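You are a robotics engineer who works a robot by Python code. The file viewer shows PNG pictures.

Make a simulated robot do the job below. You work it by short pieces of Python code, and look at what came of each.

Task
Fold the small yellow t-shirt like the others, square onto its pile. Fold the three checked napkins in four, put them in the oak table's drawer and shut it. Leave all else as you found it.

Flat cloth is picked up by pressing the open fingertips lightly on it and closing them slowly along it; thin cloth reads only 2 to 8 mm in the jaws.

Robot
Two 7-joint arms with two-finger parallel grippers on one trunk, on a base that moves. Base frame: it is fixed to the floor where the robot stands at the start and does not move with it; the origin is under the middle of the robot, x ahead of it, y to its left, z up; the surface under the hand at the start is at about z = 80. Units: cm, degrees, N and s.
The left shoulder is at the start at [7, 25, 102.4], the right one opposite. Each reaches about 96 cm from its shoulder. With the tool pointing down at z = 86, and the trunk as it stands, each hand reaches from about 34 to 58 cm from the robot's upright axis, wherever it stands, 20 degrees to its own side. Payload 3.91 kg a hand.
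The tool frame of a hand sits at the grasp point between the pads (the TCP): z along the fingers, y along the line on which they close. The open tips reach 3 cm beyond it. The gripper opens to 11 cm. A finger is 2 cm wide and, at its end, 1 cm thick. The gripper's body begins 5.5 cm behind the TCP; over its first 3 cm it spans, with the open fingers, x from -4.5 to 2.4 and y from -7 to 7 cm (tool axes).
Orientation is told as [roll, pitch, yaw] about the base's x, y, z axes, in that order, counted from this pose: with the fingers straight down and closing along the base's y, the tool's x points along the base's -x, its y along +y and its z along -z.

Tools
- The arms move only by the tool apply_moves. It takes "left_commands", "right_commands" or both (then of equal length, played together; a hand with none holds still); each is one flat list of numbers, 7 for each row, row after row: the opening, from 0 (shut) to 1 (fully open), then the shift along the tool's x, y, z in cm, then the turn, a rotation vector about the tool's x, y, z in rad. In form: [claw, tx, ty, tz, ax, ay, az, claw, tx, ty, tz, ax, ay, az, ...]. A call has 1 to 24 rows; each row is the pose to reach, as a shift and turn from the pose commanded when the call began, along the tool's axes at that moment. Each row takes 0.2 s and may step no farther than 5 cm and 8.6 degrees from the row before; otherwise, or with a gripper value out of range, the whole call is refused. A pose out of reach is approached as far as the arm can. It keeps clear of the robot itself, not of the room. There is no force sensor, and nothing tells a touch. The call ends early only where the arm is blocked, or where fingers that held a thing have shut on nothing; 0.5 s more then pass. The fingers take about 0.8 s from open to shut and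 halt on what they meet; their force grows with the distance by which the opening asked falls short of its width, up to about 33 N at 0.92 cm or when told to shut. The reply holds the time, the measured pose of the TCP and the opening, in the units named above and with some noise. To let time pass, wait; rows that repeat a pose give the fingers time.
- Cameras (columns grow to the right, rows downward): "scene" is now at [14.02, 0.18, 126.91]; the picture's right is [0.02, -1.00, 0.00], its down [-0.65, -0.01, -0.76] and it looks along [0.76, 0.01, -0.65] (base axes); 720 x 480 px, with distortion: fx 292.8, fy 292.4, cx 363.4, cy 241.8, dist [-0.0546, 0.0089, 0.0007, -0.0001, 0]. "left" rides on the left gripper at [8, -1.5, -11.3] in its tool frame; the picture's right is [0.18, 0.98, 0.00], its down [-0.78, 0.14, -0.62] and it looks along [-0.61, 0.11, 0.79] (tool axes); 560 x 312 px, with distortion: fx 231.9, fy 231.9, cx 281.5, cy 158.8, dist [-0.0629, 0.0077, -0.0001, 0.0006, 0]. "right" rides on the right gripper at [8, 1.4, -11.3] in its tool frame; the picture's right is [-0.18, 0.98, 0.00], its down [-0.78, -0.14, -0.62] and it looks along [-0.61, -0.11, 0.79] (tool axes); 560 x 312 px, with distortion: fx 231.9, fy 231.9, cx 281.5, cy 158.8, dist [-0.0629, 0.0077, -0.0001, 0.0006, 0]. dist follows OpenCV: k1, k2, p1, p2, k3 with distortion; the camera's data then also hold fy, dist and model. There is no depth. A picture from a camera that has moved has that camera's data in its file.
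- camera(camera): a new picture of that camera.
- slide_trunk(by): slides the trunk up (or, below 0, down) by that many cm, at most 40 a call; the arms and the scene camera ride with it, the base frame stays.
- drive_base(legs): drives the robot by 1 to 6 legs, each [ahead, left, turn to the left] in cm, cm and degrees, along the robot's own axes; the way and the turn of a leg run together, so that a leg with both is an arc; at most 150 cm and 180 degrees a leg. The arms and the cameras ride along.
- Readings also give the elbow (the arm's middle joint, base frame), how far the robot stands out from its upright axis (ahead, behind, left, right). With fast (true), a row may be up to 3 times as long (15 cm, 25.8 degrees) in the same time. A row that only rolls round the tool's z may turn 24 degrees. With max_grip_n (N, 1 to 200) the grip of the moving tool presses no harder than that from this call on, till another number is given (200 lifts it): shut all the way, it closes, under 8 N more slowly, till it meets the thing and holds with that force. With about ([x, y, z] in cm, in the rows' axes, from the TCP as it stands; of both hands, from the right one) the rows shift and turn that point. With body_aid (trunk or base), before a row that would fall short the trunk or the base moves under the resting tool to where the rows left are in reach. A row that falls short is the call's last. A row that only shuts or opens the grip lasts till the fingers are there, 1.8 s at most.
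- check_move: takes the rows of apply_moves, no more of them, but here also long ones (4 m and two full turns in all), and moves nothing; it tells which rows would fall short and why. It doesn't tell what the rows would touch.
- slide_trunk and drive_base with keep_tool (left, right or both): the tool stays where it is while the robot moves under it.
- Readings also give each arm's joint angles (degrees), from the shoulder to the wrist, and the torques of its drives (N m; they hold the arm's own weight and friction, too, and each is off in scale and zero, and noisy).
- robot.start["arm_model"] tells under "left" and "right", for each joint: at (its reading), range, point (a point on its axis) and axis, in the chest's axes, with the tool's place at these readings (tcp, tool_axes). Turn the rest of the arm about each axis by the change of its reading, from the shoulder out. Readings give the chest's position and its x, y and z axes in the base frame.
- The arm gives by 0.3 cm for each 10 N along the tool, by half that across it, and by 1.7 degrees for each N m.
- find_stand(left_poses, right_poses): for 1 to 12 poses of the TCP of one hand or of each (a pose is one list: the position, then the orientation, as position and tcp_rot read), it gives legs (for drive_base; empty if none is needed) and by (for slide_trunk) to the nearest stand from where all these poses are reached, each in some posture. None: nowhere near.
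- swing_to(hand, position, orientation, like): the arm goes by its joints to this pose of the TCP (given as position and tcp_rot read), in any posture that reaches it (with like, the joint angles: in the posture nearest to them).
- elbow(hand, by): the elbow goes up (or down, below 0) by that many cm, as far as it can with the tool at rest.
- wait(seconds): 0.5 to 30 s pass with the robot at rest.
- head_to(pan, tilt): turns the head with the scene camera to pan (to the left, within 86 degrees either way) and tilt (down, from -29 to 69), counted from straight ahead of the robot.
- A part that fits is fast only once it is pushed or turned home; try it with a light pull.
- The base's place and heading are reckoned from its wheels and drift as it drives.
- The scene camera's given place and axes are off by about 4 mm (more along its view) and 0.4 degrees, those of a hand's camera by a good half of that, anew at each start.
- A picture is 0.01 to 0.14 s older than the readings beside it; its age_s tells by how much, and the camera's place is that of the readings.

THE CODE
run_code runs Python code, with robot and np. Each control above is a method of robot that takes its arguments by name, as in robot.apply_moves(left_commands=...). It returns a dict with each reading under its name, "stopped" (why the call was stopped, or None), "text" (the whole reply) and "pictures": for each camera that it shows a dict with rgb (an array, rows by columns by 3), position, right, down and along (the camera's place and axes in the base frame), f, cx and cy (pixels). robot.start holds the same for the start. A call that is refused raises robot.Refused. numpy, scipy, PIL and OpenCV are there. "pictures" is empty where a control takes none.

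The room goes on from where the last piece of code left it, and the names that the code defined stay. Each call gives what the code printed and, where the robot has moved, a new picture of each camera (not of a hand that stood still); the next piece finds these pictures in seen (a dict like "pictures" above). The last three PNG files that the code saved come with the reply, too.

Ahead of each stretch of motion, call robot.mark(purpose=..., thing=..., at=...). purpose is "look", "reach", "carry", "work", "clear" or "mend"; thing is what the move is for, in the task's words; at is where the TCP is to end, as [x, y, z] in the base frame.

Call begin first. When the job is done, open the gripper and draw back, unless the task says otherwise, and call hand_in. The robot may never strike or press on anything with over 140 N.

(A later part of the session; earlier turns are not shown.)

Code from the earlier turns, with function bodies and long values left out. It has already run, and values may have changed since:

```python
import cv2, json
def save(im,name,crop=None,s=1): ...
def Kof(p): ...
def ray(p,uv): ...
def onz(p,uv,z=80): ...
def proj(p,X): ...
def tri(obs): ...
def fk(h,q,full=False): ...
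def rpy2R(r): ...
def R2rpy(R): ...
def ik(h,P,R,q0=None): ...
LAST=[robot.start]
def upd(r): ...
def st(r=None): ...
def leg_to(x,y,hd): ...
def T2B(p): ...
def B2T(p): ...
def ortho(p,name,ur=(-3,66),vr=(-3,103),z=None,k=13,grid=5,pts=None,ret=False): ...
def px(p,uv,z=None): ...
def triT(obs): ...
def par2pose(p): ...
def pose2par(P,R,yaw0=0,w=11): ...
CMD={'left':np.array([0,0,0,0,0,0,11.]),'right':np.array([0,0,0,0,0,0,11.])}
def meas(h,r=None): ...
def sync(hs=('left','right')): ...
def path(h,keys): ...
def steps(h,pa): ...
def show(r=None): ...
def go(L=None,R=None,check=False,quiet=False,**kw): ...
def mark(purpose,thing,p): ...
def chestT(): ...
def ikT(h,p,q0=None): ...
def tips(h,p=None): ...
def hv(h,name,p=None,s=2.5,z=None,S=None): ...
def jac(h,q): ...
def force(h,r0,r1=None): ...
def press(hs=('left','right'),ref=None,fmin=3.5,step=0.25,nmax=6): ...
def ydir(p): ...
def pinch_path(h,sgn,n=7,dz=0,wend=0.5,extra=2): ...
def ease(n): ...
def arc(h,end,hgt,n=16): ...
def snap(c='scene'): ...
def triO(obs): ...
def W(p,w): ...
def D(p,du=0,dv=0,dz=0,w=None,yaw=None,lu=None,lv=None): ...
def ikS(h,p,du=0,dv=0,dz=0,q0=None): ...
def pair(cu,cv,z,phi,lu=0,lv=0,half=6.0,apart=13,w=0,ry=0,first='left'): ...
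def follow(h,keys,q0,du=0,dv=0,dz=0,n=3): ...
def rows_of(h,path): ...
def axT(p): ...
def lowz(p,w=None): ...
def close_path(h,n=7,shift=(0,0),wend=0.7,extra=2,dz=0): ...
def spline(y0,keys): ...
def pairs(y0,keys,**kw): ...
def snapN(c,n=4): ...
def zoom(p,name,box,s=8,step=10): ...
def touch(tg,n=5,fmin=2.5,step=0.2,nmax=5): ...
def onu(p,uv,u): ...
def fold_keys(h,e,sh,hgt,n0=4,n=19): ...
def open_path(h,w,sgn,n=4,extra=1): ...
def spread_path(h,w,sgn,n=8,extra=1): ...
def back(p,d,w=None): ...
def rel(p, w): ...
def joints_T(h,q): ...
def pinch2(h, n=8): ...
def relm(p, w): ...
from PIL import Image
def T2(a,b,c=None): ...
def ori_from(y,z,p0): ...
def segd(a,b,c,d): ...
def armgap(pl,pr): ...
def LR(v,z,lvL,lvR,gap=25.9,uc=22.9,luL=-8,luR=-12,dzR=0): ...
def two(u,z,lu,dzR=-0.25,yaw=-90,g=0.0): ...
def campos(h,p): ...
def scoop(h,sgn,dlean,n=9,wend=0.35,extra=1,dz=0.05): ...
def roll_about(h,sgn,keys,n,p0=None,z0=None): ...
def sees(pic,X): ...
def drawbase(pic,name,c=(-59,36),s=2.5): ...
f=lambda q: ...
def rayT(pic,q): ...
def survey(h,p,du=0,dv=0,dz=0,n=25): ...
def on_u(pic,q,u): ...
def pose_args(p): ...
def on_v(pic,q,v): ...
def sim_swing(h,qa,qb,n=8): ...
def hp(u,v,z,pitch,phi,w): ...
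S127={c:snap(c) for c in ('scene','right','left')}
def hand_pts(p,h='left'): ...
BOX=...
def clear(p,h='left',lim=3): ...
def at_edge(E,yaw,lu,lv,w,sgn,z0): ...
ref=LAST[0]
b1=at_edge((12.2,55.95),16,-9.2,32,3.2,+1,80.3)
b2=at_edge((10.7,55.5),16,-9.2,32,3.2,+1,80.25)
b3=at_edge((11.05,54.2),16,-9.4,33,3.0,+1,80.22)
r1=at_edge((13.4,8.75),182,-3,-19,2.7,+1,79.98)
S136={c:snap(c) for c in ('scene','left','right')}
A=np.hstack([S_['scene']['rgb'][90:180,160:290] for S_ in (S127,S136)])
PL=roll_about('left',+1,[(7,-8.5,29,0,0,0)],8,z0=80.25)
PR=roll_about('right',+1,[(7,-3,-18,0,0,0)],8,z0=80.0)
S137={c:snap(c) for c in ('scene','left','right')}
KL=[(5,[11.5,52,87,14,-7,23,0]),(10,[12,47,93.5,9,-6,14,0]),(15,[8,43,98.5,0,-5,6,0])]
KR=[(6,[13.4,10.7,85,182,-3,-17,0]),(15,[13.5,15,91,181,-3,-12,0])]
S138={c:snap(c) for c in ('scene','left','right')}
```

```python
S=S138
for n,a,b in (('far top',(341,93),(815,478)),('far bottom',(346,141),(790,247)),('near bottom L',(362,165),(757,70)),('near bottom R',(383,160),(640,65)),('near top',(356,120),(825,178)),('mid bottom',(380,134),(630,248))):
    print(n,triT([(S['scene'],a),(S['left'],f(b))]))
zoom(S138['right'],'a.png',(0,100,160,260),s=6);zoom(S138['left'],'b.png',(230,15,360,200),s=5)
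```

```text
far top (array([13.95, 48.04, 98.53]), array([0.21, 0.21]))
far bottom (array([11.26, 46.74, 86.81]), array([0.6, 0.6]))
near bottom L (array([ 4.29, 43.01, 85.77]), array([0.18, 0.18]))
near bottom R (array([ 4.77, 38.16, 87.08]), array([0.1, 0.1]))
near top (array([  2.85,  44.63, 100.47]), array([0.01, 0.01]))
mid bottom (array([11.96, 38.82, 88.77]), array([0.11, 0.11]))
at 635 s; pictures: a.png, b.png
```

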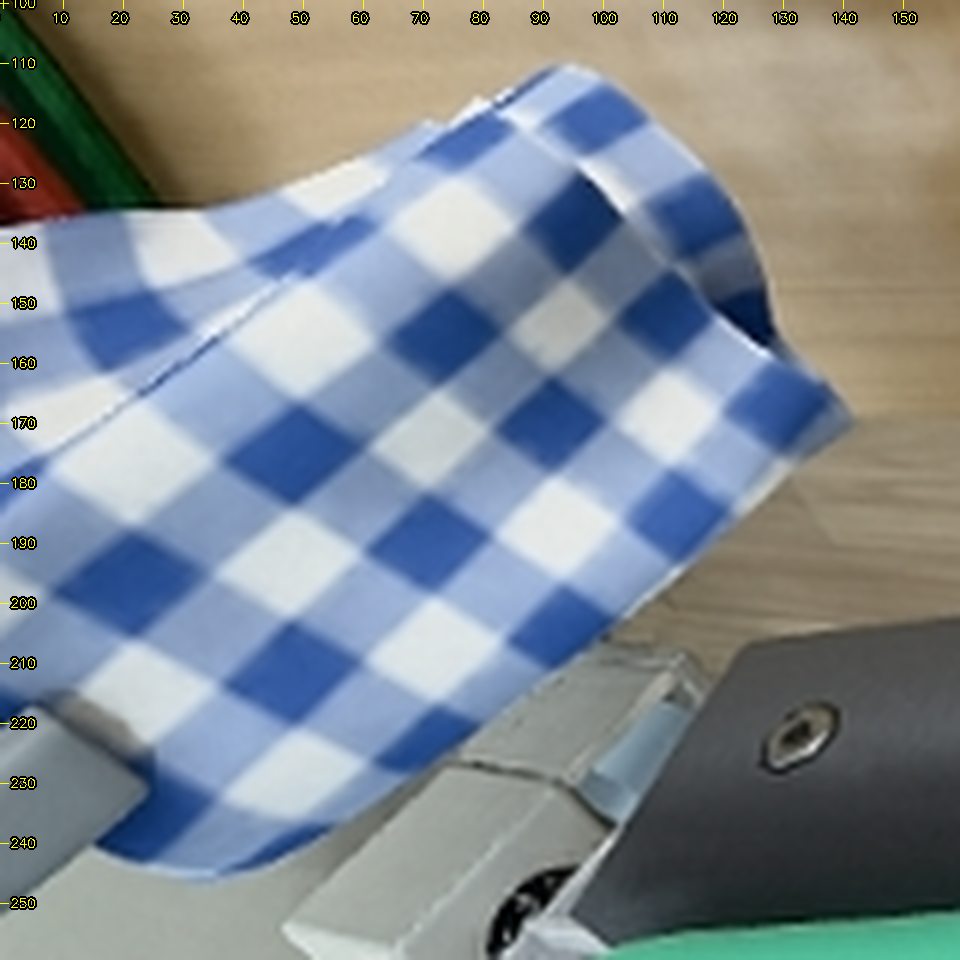

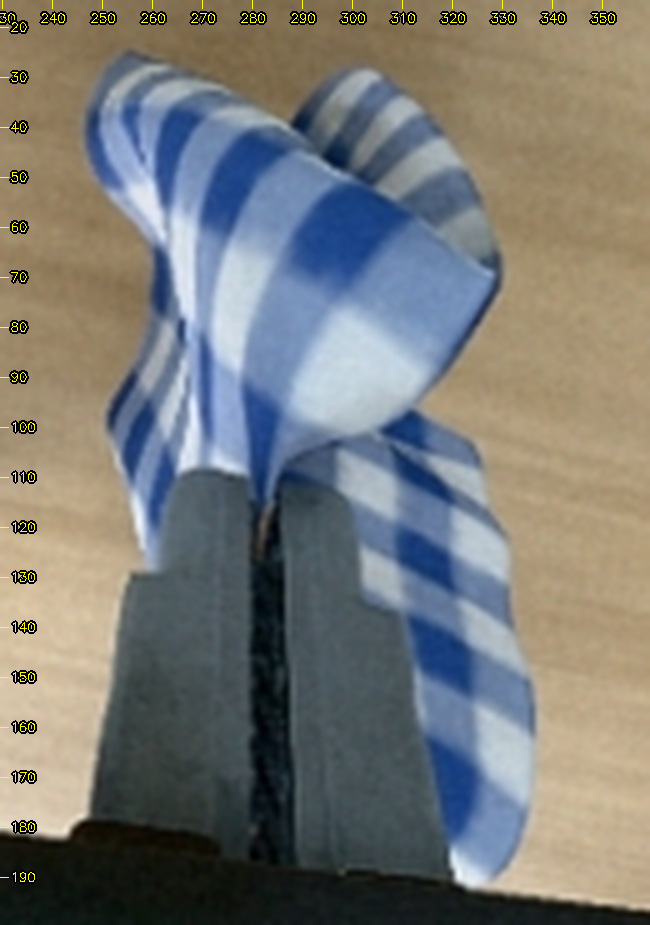

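```python
KR1=[(5,[11,20,98,181,-3,-7,0]),(11,[-7,26,98.5,181,-2,-4,0]),(15,[-16,29,94,181,-2,-4,0]),(20,[-16.5,29.8,85.2,181,-2,-7,0])]
go(None,KR1,check=True);print([armgap(CMD['left'],p)[0][0] for p in path('right',KR1)[::3]])
KR2=[(3,[-16.5,27,82.3,181,-2,-14,0]),(7,[-16.4,22.3,79.4,181,-2,-21,0]),(12,[-16.2,16.3,75.4,181,-2,-22,0]),(16,[-16,12.3,72.4,181,-2,-17,0]),(19,[-16,10.3,70.6,181,-2,-11,0])]
for k in KR2: print(k[0],ikT('right',np.array(k[1],float),q0=[60,55,-85,105,-100,60,40]),clear(k[1],'right'))
for p in ([-16.5,41.5,84,-38,-3,-4,0],[-16.8,36,78.5,-30,-3,-16,0],[-17.3,30,74,-18,-3,-22,0],[-17.6,25.5,70.5,-6,-3,-24,0]):
    print(p,ikT('left',np.array(p,float)),clear(p))
```

```text
{'right': array([3.9, 1.3])} every row is in reach
[np.float64(28.4), np.float64(24.5), np.float64(21.0), np.float64(21.5), np.float64(25.7), np.float64(28.4), np.float64(28.7)]
3 (array([  60.,   54.,  -85.,  128., -113.,   71.,   72.]), 0.0) {}
7 (array([  56.,   64.,  -85.,  124., -108.,   57.,   58.]), 0.0) {}
12 (array([  53.,   69.,  -87.,  118., -103.,   50.,   45.]), 0.0) {}
16 (array([  52.,   70.,  -89.,  114., -106.,   50.,   43.]), 0.0) {'fing-rwall': 2.5}
19 (array([  51.,   69.,  -90.,  113., -112.,   53.,   47.]), 0.0) {'fing-rwall': 0.4, 'fing-floor': 1.8}
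[-16.5, 41.5, 84, -38, -3, -4, 0] (array([  92.,   11., -113.,  113.,   81.,  -74.,   66.]), 0.0) {}
[-16.8, 36, 78.5, -30, -3, -16, 0] (array([  87.,   -6., -118.,   96.,   85.,  -81.,   74.]), 0.0) {}
[-17.3, 30, 74, -18, -3, -22, 0] (array([  80.,  -18., -121.,   79.,   87.,  -85.,   82.]), 0.0) {'body-front': 2.9}
[-17.6, 25.5, 70.5, -6, -3, -24, 0] (array([  62.,  -21., -107.,   64.,   66.,  -99.,   86.]), 0.0) {'body-front': 2.8, 'fing-floor': 1.5, 'cam-front': 2.8}
at 636 s; pictures: scene
```

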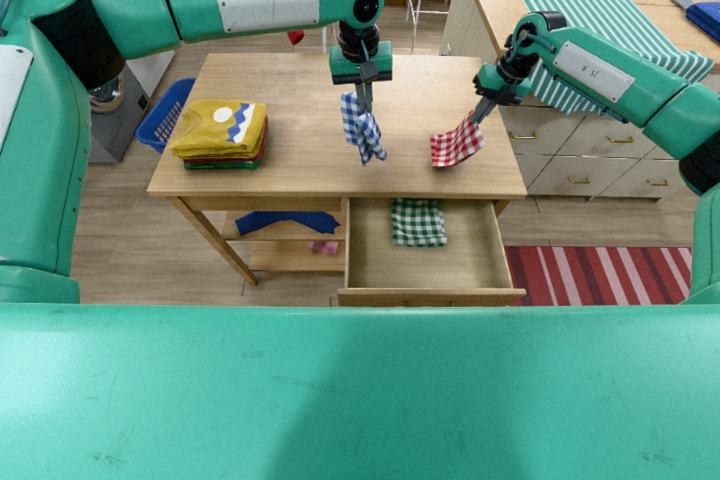

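```python
KR1=[(5,[11,18.5,98,181,-3,-8,0]),(11,[-7,20,98.5,181,-2,-6,0]),(15,[-15.5,26,94,181,-2,-5,0]),(21,[-16.4,29.5,85.5,181,-2,-8,0])]
mark('carry','red checked napkin',[-16,11.3,71,181,-2,-9,0])
go(None,KR1)
S139={c:snap(c) for c in ('scene','right')}
zoom(S139['scene'],'a.png',(350,170,500,305),s=7);hv('right','r.png',S=S139,z=68.4)
```

```text
stopped: None t 641.0
l meas [ 7.89 42.85 98.59  0.22 -4.83  6.07  0.22] cmd [ 8.  43.  98.5  0.  -5.   6.   0. ] 
   q [98.2, 15.2, -100.8, 79.8, 97.0, -76.2, 63.9] tq [28.8, -1.05, 10.93, -1.78, -0.18, 0.56, 0.02]
r meas [-16.43  29.56  85.5  180.8   -1.7   -7.72   0.19] cmd [-16.4  29.5  85.5 181.   -2.   -8.    0. ] 
   q [72.8, 47.2, -93.5, 128.6, -110.1, 75.9, 82.0] tq [23.41, 4.61, 10.18, 3.12, -0.01, -0.38, 0.14]
at 641 s; pictures: scene, right, a.png, r.png
```

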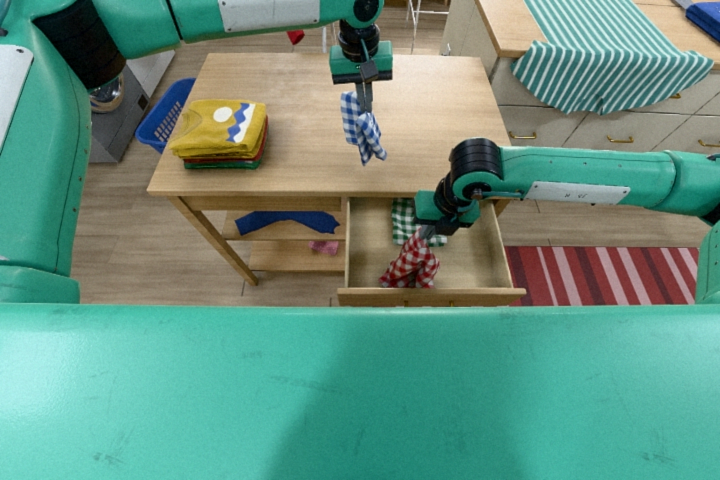

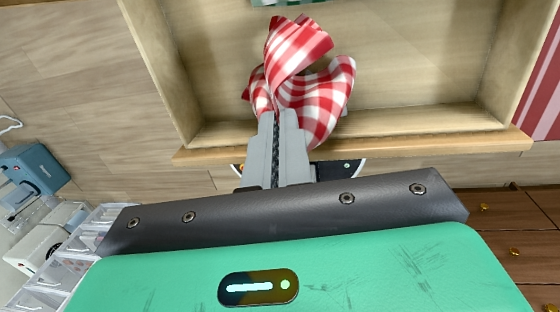

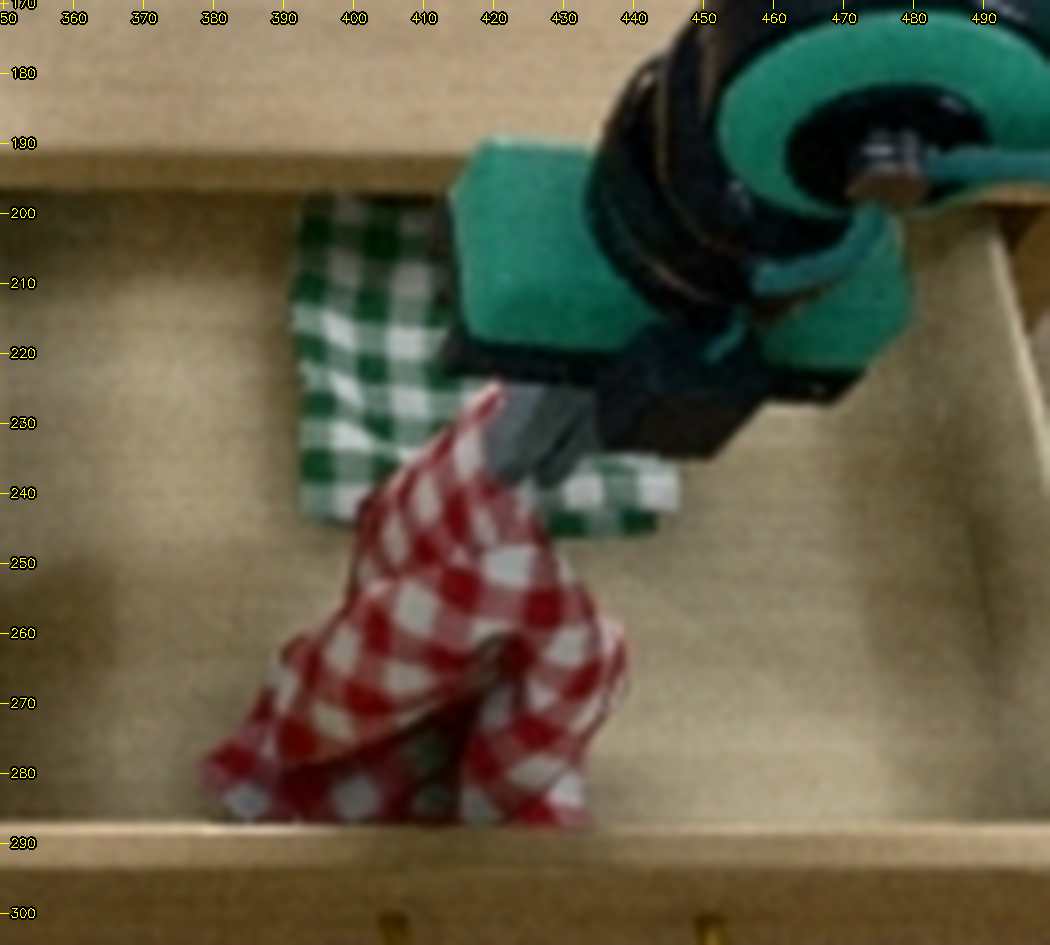

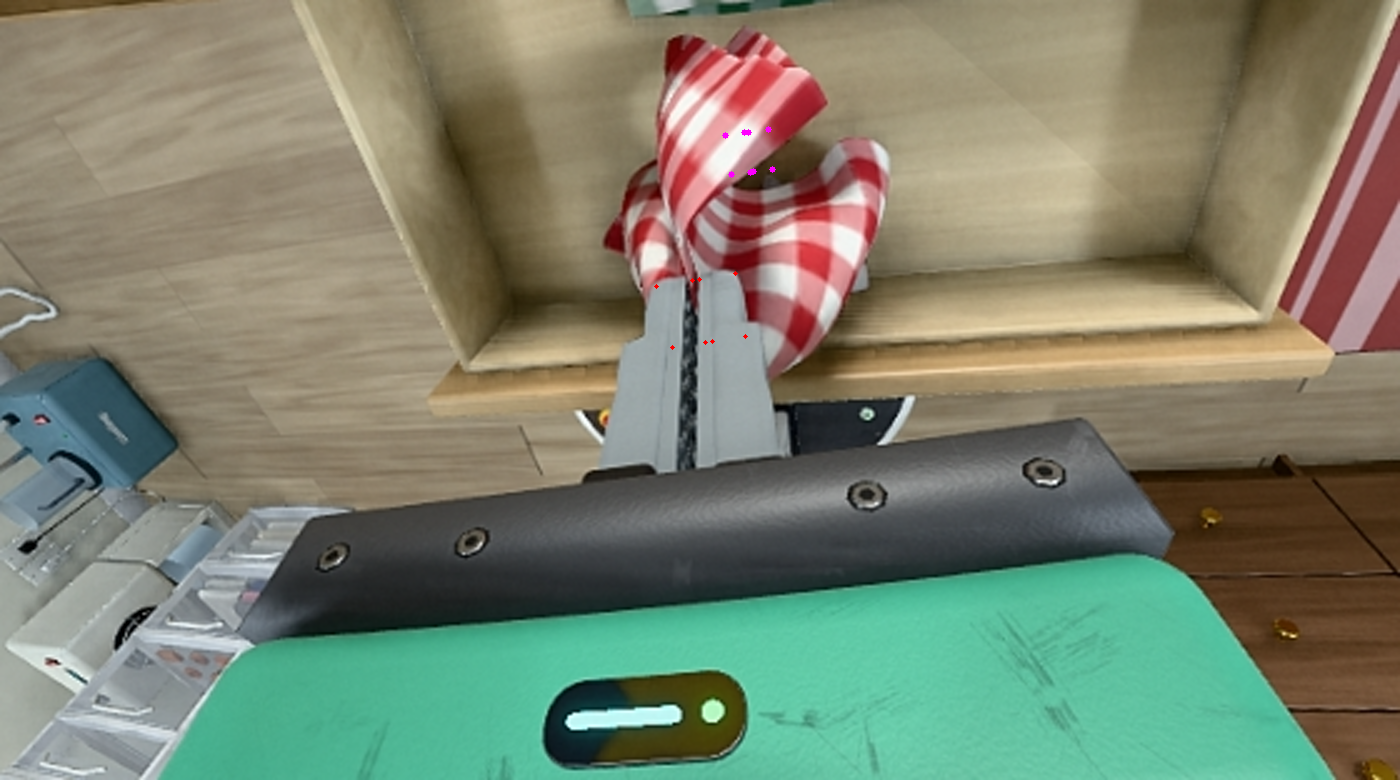

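```python
S=S139
print('wall foot',px(S['right'],f((515,303)),68.4),px(S['right'],f((1190,255)),68.4),'top',px(S['right'],f((470,365)),75),px(S['right'],f((1262,320)),75),'green',px(S['right'],f((700,15)),68.8))
S140={c:snap(c) for c in ('scene','right','left')}
zoom(S140['right'],'a.png',(230,0,370,160),s=7);zoom(S140['scene'],'b.png',(365,215,455,295),s=12)
Image.fromarray(cv2.resize(S140['left']['rgb'],None,fx=2.5,fy=2.5)).save('l.png')
```

```text
wall foot [-23.77  45.76  68.4 ] [-24.21   6.66  68.4 ] top [-24.18  45.86  75.  ] [-24.41   6.75  75.  ] green [-9.94 31.   68.8 ]
at 641 s; pictures: a.png, b.png, l.png
```

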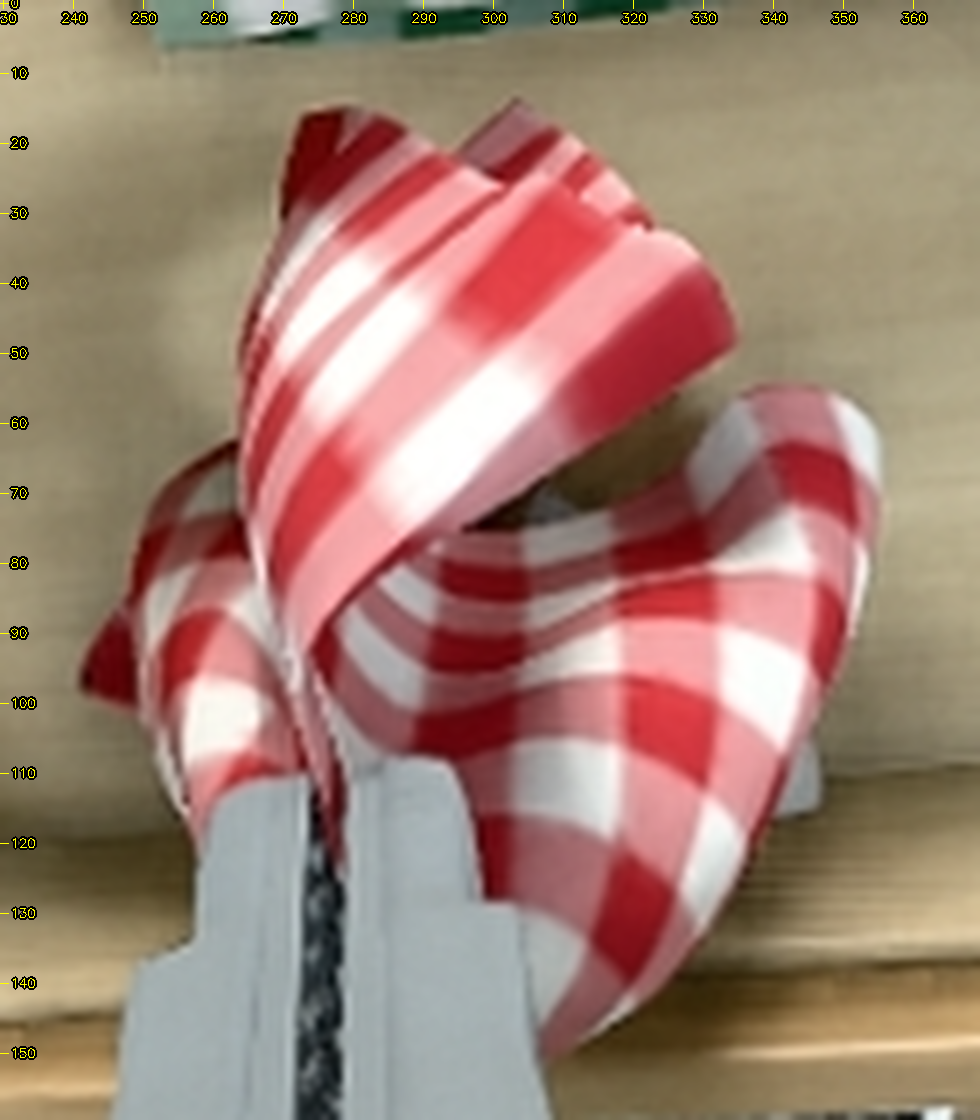

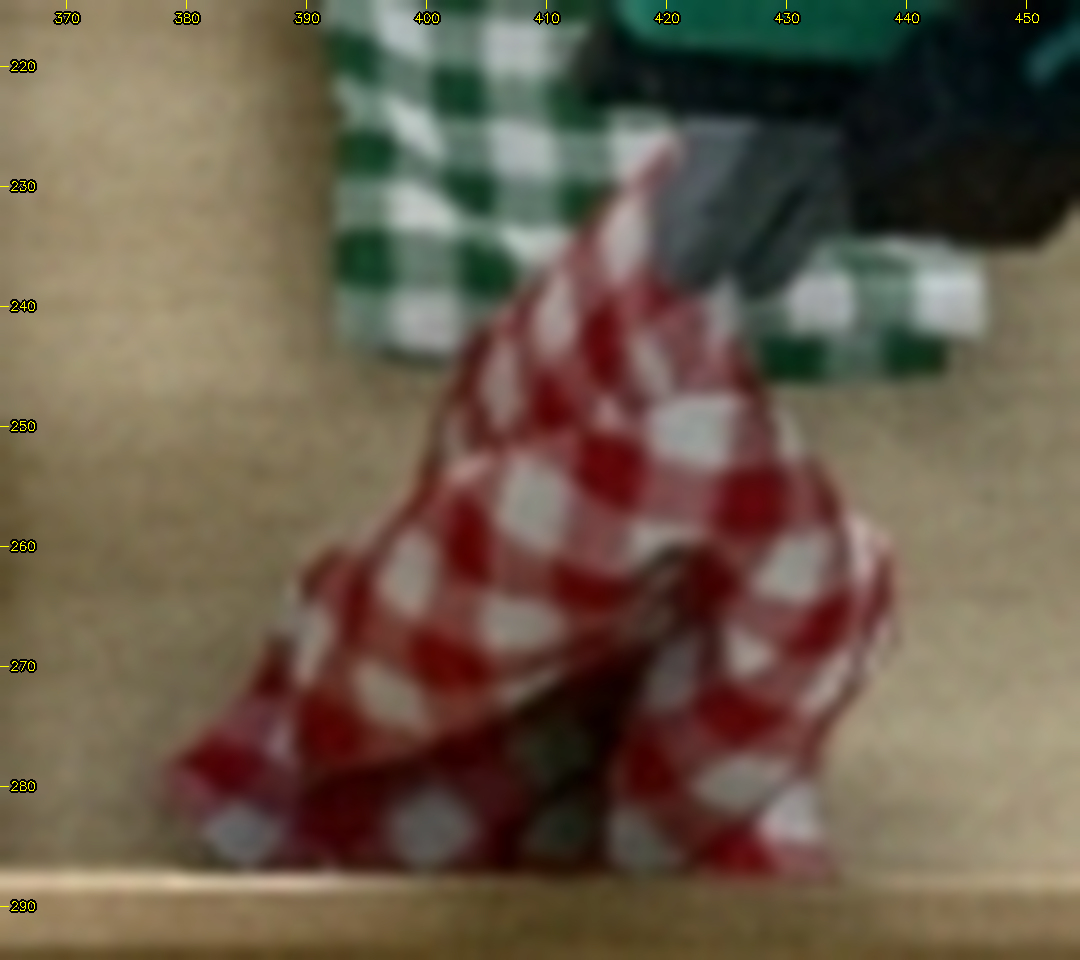

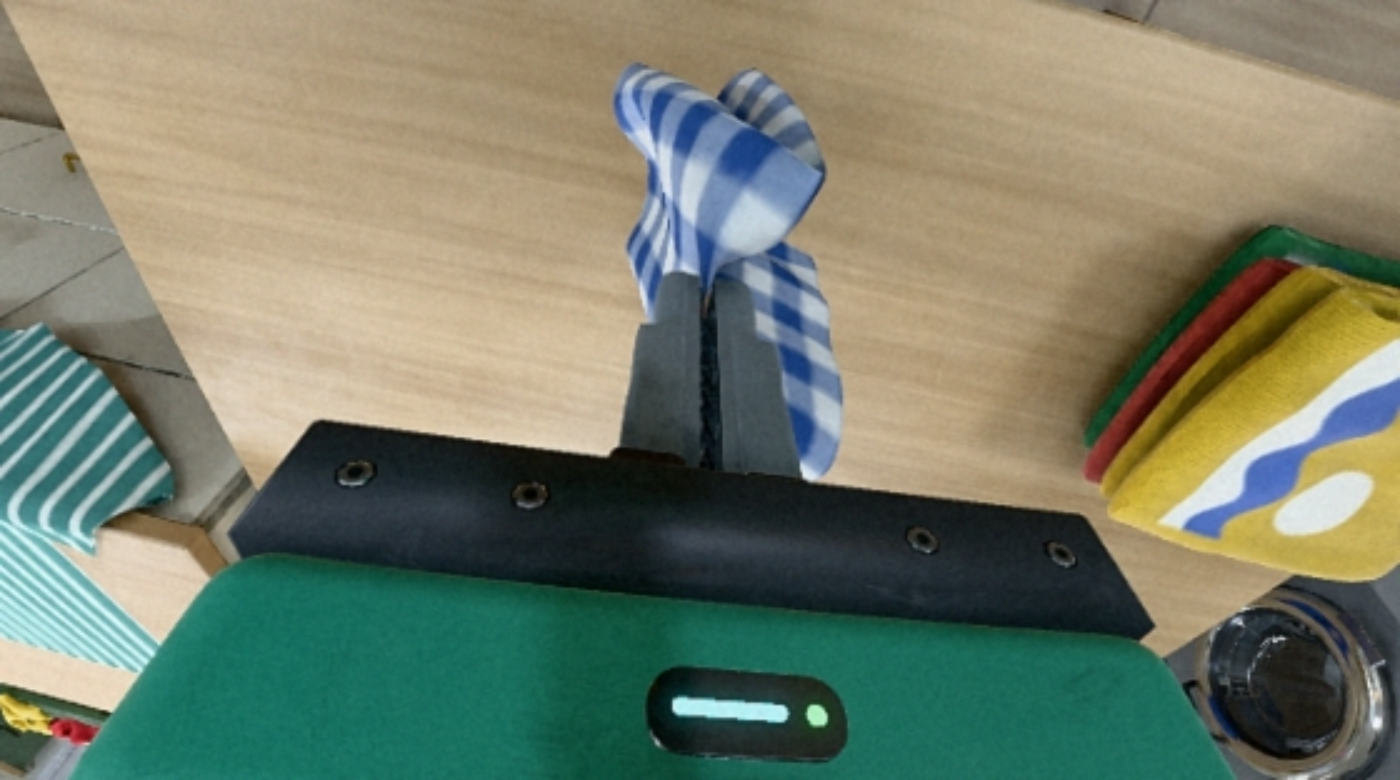

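```python
S141={c:snap(c) for c in ('scene','left','right')}
zoom(S141['scene'],'a.png',(280,150,480,330),s=6)
hv('right','b.png',S=S141,z=68.4)
hv('left','c.png',S=S141)
```

```text
at 641 s; pictures: a.png, b.png, c.png
```

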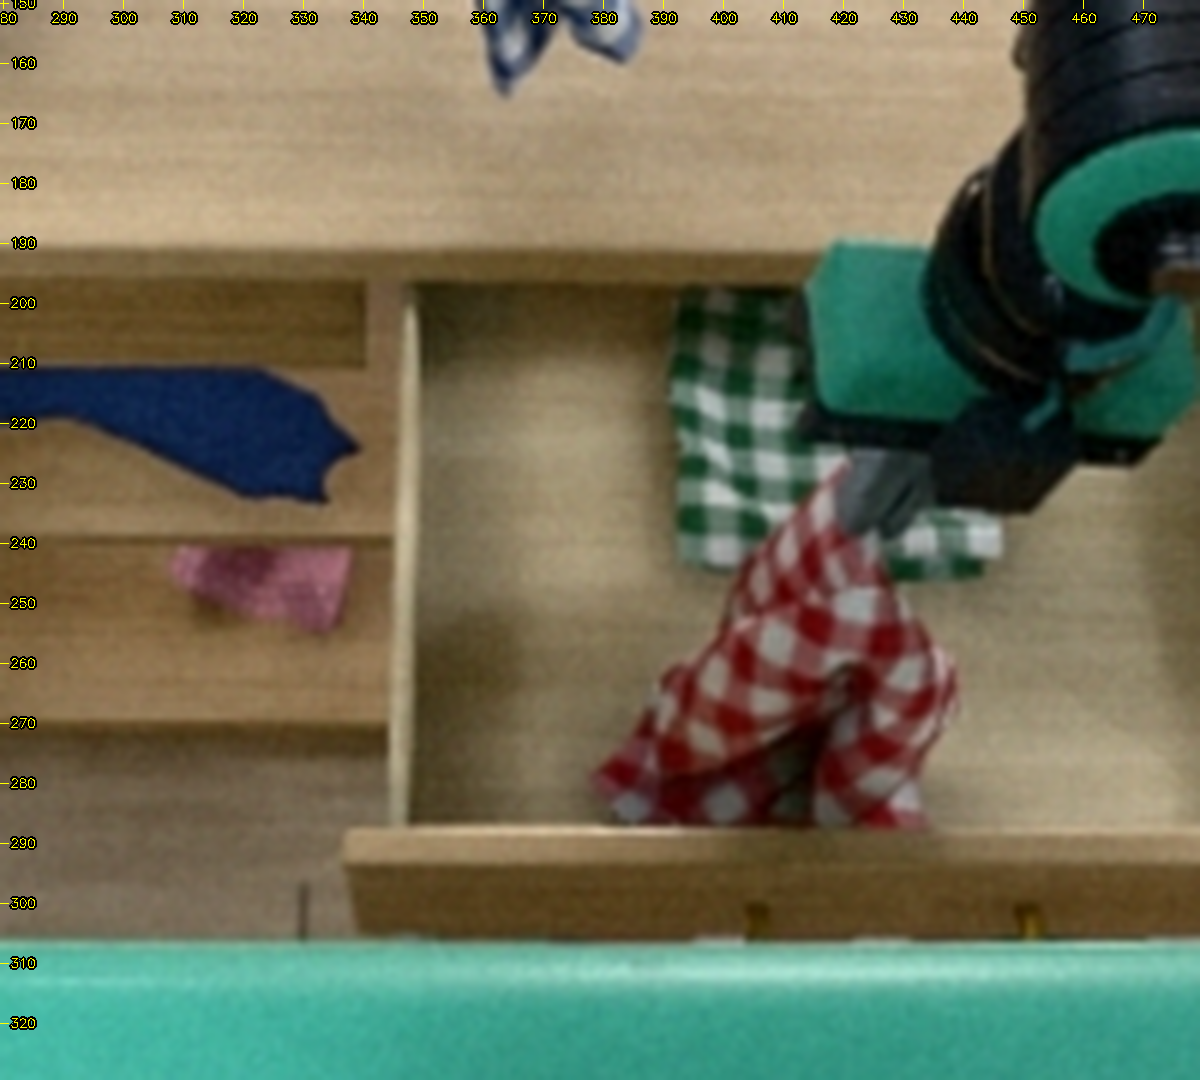

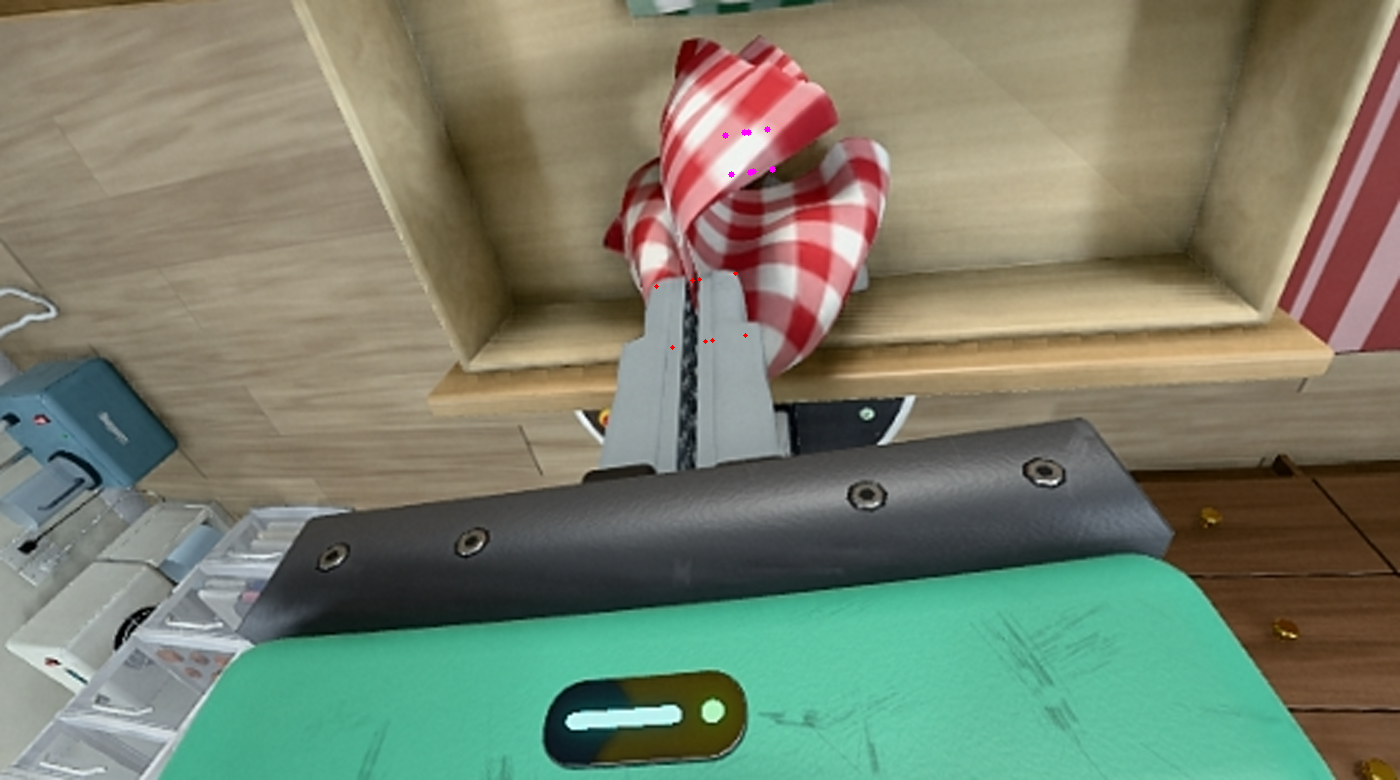

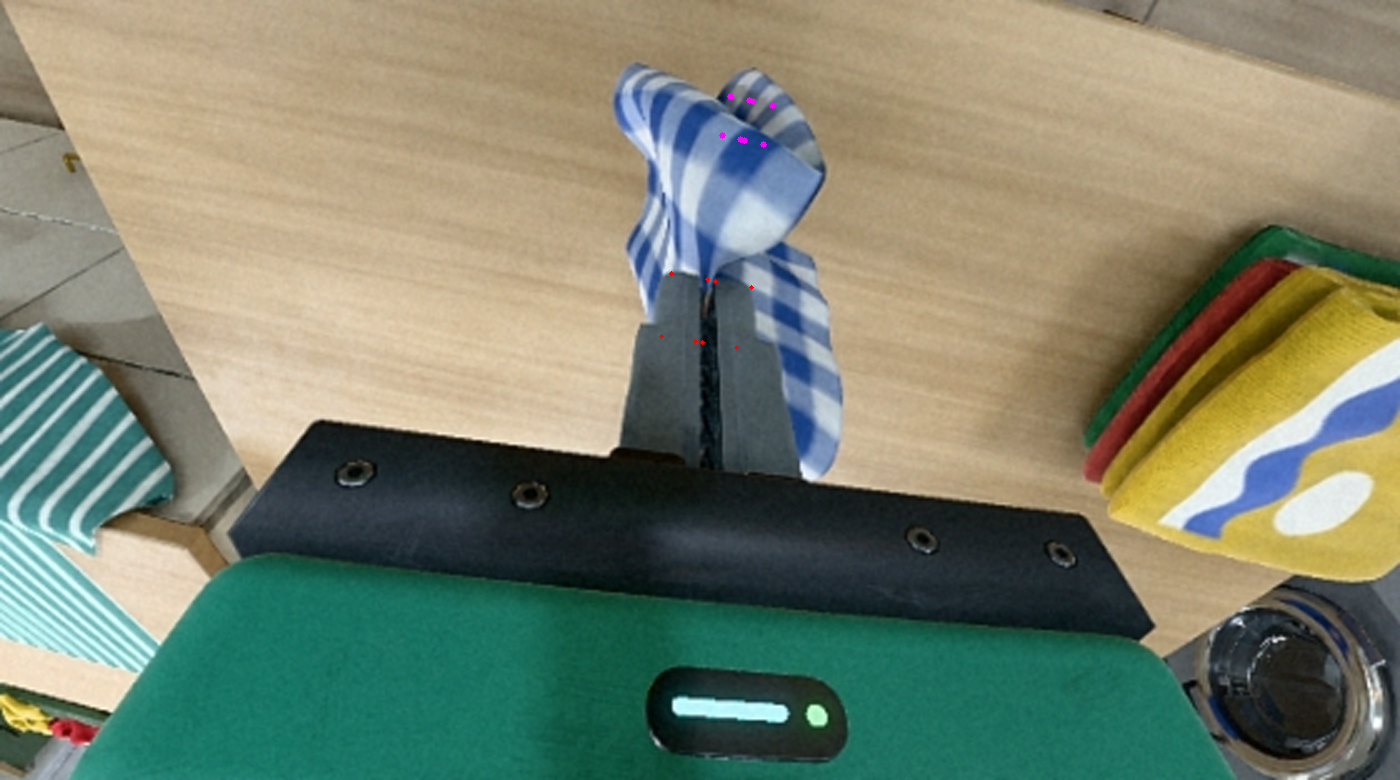

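```python
zoom(S141['right'],'a.png',(230,0,370,160),s=8)
zoom(S141['scene'],'b.png',(365,215,455,295),s=13)
print(triT([(S141['scene'],(378,279)),(S141['right'],(605/2.5,243/2.5))]))
print(triT([(S141['scene'],(433,287)),(S141['right'],(865/2.5,288/2.5))]))
print(triT([(S141['scene'],(439,262)),(S141['right'],(885/2.5,150/2.5))]))
for q in [(378,279),(420,260),(433,287),(439,262),(385,286),(412,286),(391,262)]:
    print(q,[np.round(on_u(S141['scene'],q,u),1) for u in (-24,-21,-18)])
```

```text
(array([-19.88,  38.46,  69.59]), array([0.41, 0.41]))
(array([-22.73,  24.7 ,  72.13]), array([0.71, 0.71]))
(array([-16.07,  23.19,  72.58]), array([0.05, 0.05]))
(378, 279) [array([-24. ,  39.6,  81.2]), array([-21. ,  39.1,  73.2]), array([-18. ,  38.5,  65.2])]
(420, 260) [array([-24. ,  32.4,  91.3]), array([-21. ,  30.9,  84.7]), array([-18. ,  29.4,  78. ])]
(433, 287) [array([-24. ,  26.5,  76.1]), array([-21. ,  24.1,  67.4]), array([-18. ,  21.8,  58.8])]
(439, 262) [array([-24. ,  28.7,  90.4]), array([-21. ,  26.6,  83.7]), array([-18. ,  24.6,  76.9])]
(385, 286) [array([-24. ,  37.7,  76.7]), array([-21. ,  36.9,  68.1]), array([-18. ,  36.1,  59.5])]
(412, 286) [array([-24. ,  31.5,  76.7]), array([-21. ,  29.9,  68.2]), array([-18. ,  28.2,  59.6])]
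(391, 262) [array([-24. ,  37.8,  90.3]), array([-21. ,  36.9,  83.5]), array([-18. ,  36.1,  76.8])]
at 641 s; pictures: a.png, b.png
```

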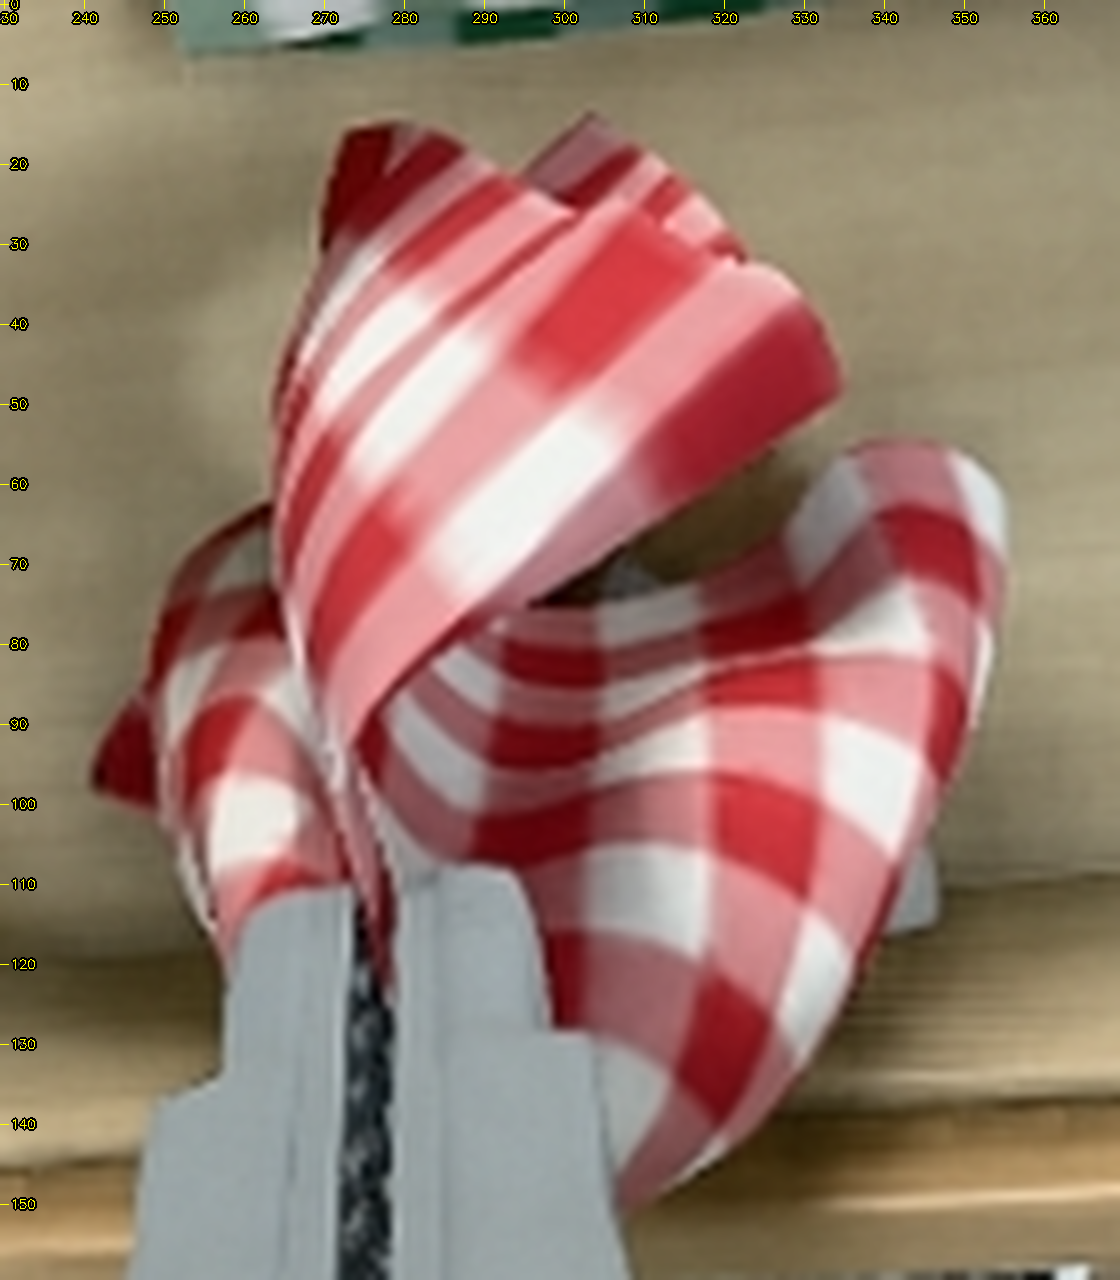

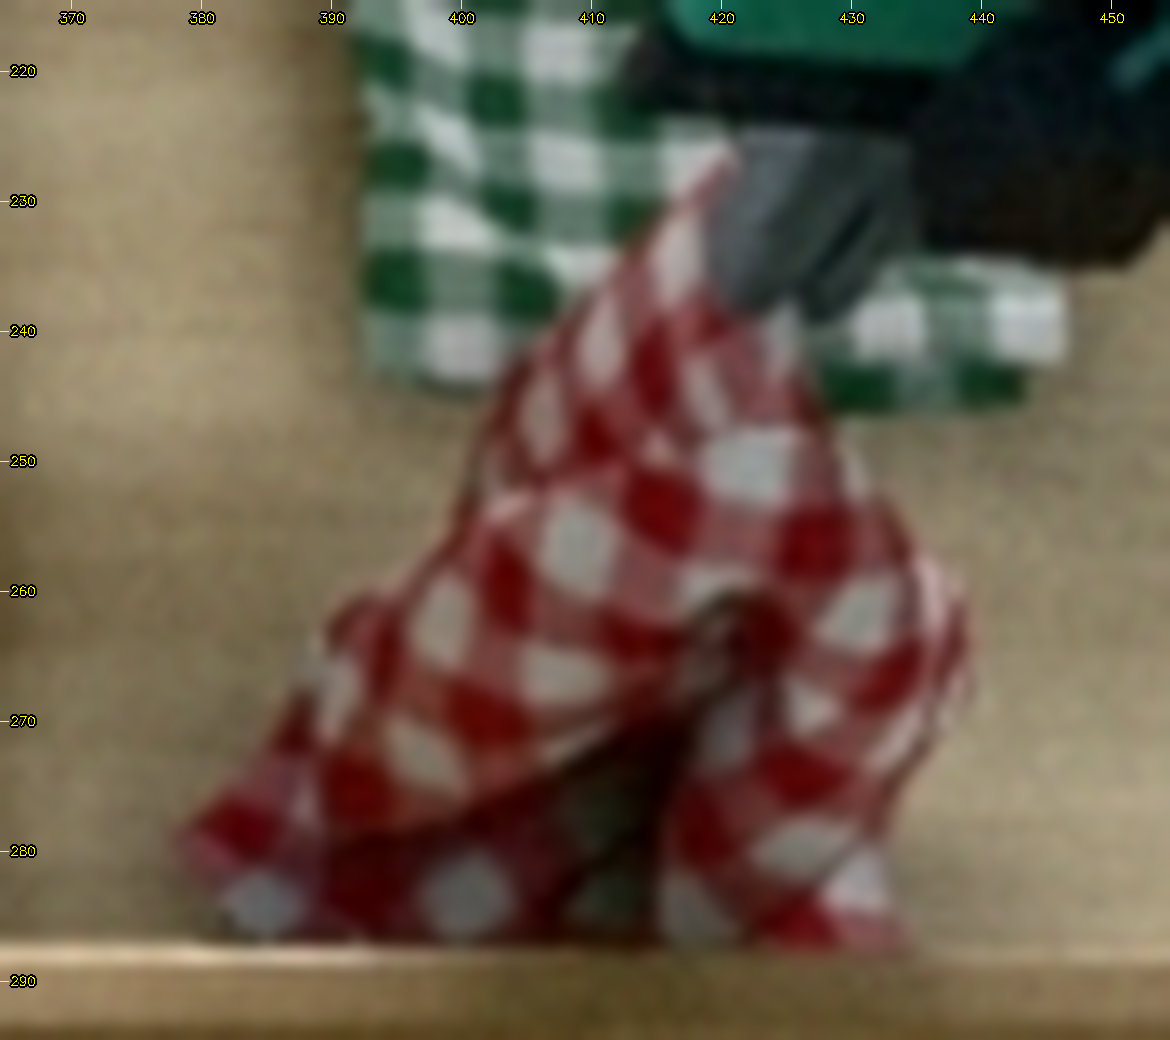

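```python
r=LAST[0];print({k:r[k] for k in r if 'stand' in k or 'robot' in k or 'chest' in k})
print(robot.start['arm_model']['left']['range'])
Image.fromarray(S141['scene']['rgb']).resize((1440,960),Image.LANCZOS).save('s.png')
for dv in (0,-6,-12,-16):
    print('dv',dv)
    q=None
    for p in ([-16.5,40,84,-38,-3,-4,0],[-17.3,26,74,-18,-3,-24,0],[-17.6,17,71.5,-8,-3,-24,0],[-17.6,12,70.4,-6,-3,-20,0]):
        print(p,ikS('left',np.array(p,float),dv=dv))
```

```text
{'robot x, y, heading': [0.13, 31.58, -22.9], 'stands out': [70.0, 29.0, 43.0, 58.0], 'chest position': [1.68, 33.41, 119.65], 'chest axes': [[0.921, -0.3895, -0.0042], [0.3894, 0.9209, -0.019], [0.0112, 0.0158, 0.9998]]}
[[-66.0, 170.0], [-23.0, 147.0], [-147.0, 147.0], [2.0, 144.0], [-164.0, 164.0], [-115.0, 115.0], [-172.0, 172.0]]
dv 0
[-16.5, 40, 84, -38, -3, -4, 0] (array([  92.,    8., -113.,  111.,   82.,  -74.,   66.]), 0.0)
[-17.3, 26, 74, -18, -3, -24, 0] (array([  70.,  -21., -111.,   69.,   76.,  -97.,   77.]), 0.0)
[-17.6, 17, 71.5, -8, -3, -24, 0] (array([  50.,  -21.,  -90.,   64.,   45., -106.,   77.]), 6.1)
[-17.6, 12, 70.4, -6, -3, -20, 0] (array([ 49., -21., -90.,  64.,  44., -99.,  80.]), 9.1)
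dv -6
[-16.5, 40, 84, -38, -3, -4, 0] (array([  92.,   17., -114.,  118.,   79.,  -74.,   64.]), 0.0)
[-17.3, 26, 74, -18, -3, -24, 0] (array([  81.,  -17., -121.,   81.,   87.,  -86.,   83.]), 0.0)
[-17.6, 17, 71.5, -8, -3, -24, 0] (array([  49.,  -21.,  -90.,   63.,   44., -109.,   76.]), 1.1)
[-17.6, 12, 70.4, -6, -3, -20, 0] (array([  49.,  -21.,  -90.,   63.,   44., -103.,   79.]), 4.1)
dv -12
[-16.5, 40, 84, -38, -3, -4, 0] (array([  93.,   27., -116.,  123.,   76.,  -73.,   61.]), 0.0)
[-17.3, 26, 74, -18, -3, -24, 0] (array([  83.,   -9., -122.,   91.,   84.,  -85.,   85.]), 0.0)
[-17.6, 17, 71.5, -8, -3, -24, 0] (array([  77.,  -21., -122.,   73.,   86.,  -86.,   90.]), 0.0)
[-17.6, 12, 70.4, -6, -3, -20, 0] (array([  62.,  -21., -107.,   64.,   66.,  -95.,   86.]), 0.0)
dv -16
[-16.5, 40, 84, -38, -3, -4, 0] (array([  94.,   33., -117.,  126.,   75.,  -73.,   57.]), 0.0)
[-17.3, 26, 74, -18, -3, -24, 0] (array([  83.,   -4., -123.,   97.,   82.,  -84.,   86.]), 0.0)
[-17.6, 17, 71.5, -8, -3, -24, 0] (array([  78.,  -16., -123.,   80.,   84.,  -85.,   93.]), 0.0)
[-17.6, 12, 70.4, -6, -3, -20, 0] (array([  75.,  -20., -122.,   73.,   84.,  -82.,   93.]), 0.0)
at 641 s; pictures: s.png
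```

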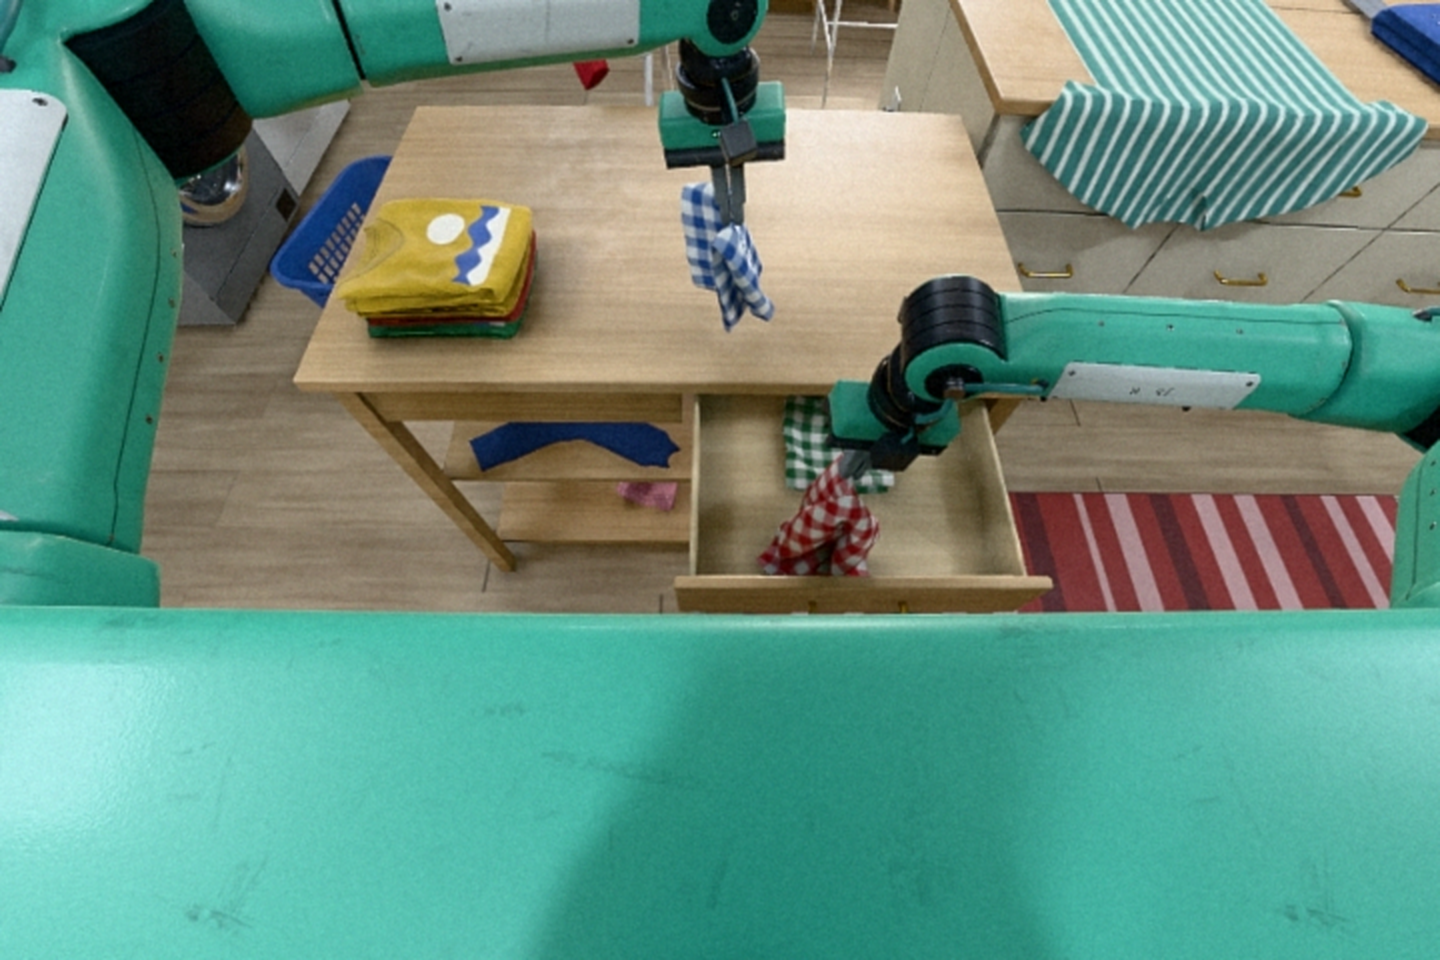

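```python
print(px(S141['scene'],(508,247),0), px(S141['right'],(1281/2.5,308/2.5),0),px(S141['right'],(1335/2.5,352/2.5),0))
KR=[(6,[-16,28.5,99,181,-4,-7,0]),(11,[-12,26,110,181,-10,-6,0]),(19,[4,20,115,181,-18,-5,0])]
go(None,KR,check=True)
q=None
for k in KR:
    q,e=ikT('right',k[1],q0=q);print(q,e)
print([armgap(CMD['left'],p)[0] for p in path('right',KR)[::3]])
```

```text
[ 25.53 -38.56   0.  ] [-69.38 -54.67   0.  ] [-79.55 -67.85   0.  ]
{'right': array([3. , 1.4])} every row is in reach
[ 86.  50. -83. 133. -92.  86.  82.] 0.0
[ 97.  51. -76. 127. -83.  94.  76.] 0.0
[ 99.  49. -77. 103. -91.  92.  53.] 0.0
[(np.float64(29.1), 7, 6), (np.float64(28.4), 7, 7), (np.float64(27.9), 6, 7), (np.float64(26.8), 6, 7), (np.float64(25.1), 6, 7), (np.float64(24.2), 6, 7), (np.float64(24.9), 5, 7)]
at 641 s; pictures: scene
```

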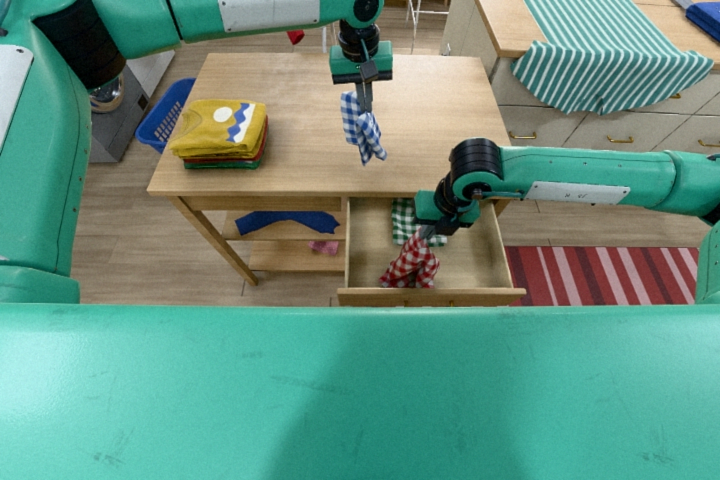

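```python
mark('mend','red checked napkin',KR[-1][1])
go(None,KR)
S142={c:snap(c) for c in ('scene','left','right')}
zoom(S142['scene'],'a.png',(320,30,520,260),s=5);hv('right','b.png',S=S142,z=68.4)
```

```text
stopped: None t 645.5
l meas [ 7.88 42.84 98.58  0.12 -4.82  6.08  0.22] cmd [ 8.  43.  98.5  0.  -5.   6.   0. ] 
   q [98.2, 15.2, -100.8, 79.9, 97.0, -76.2, 63.9] tq [29.97, -0.92, 10.69, -1.65, -0.06, 0.44, -0.01]
r meas [  4.01  20.04 115.02 180.86 -18.15  -5.01   0.19] cmd [  4.  20. 115. 181. -18.  -5.   0.] 
   q [98.1, 49.3, -76.4, 104.0, -91.7, 92.3, 54.1] tq [28.79, 0.21, 11.16, 0.01, -0.41, -0.45, 0.31]
at 646 s; pictures: scene, right, a.png, b.png
```

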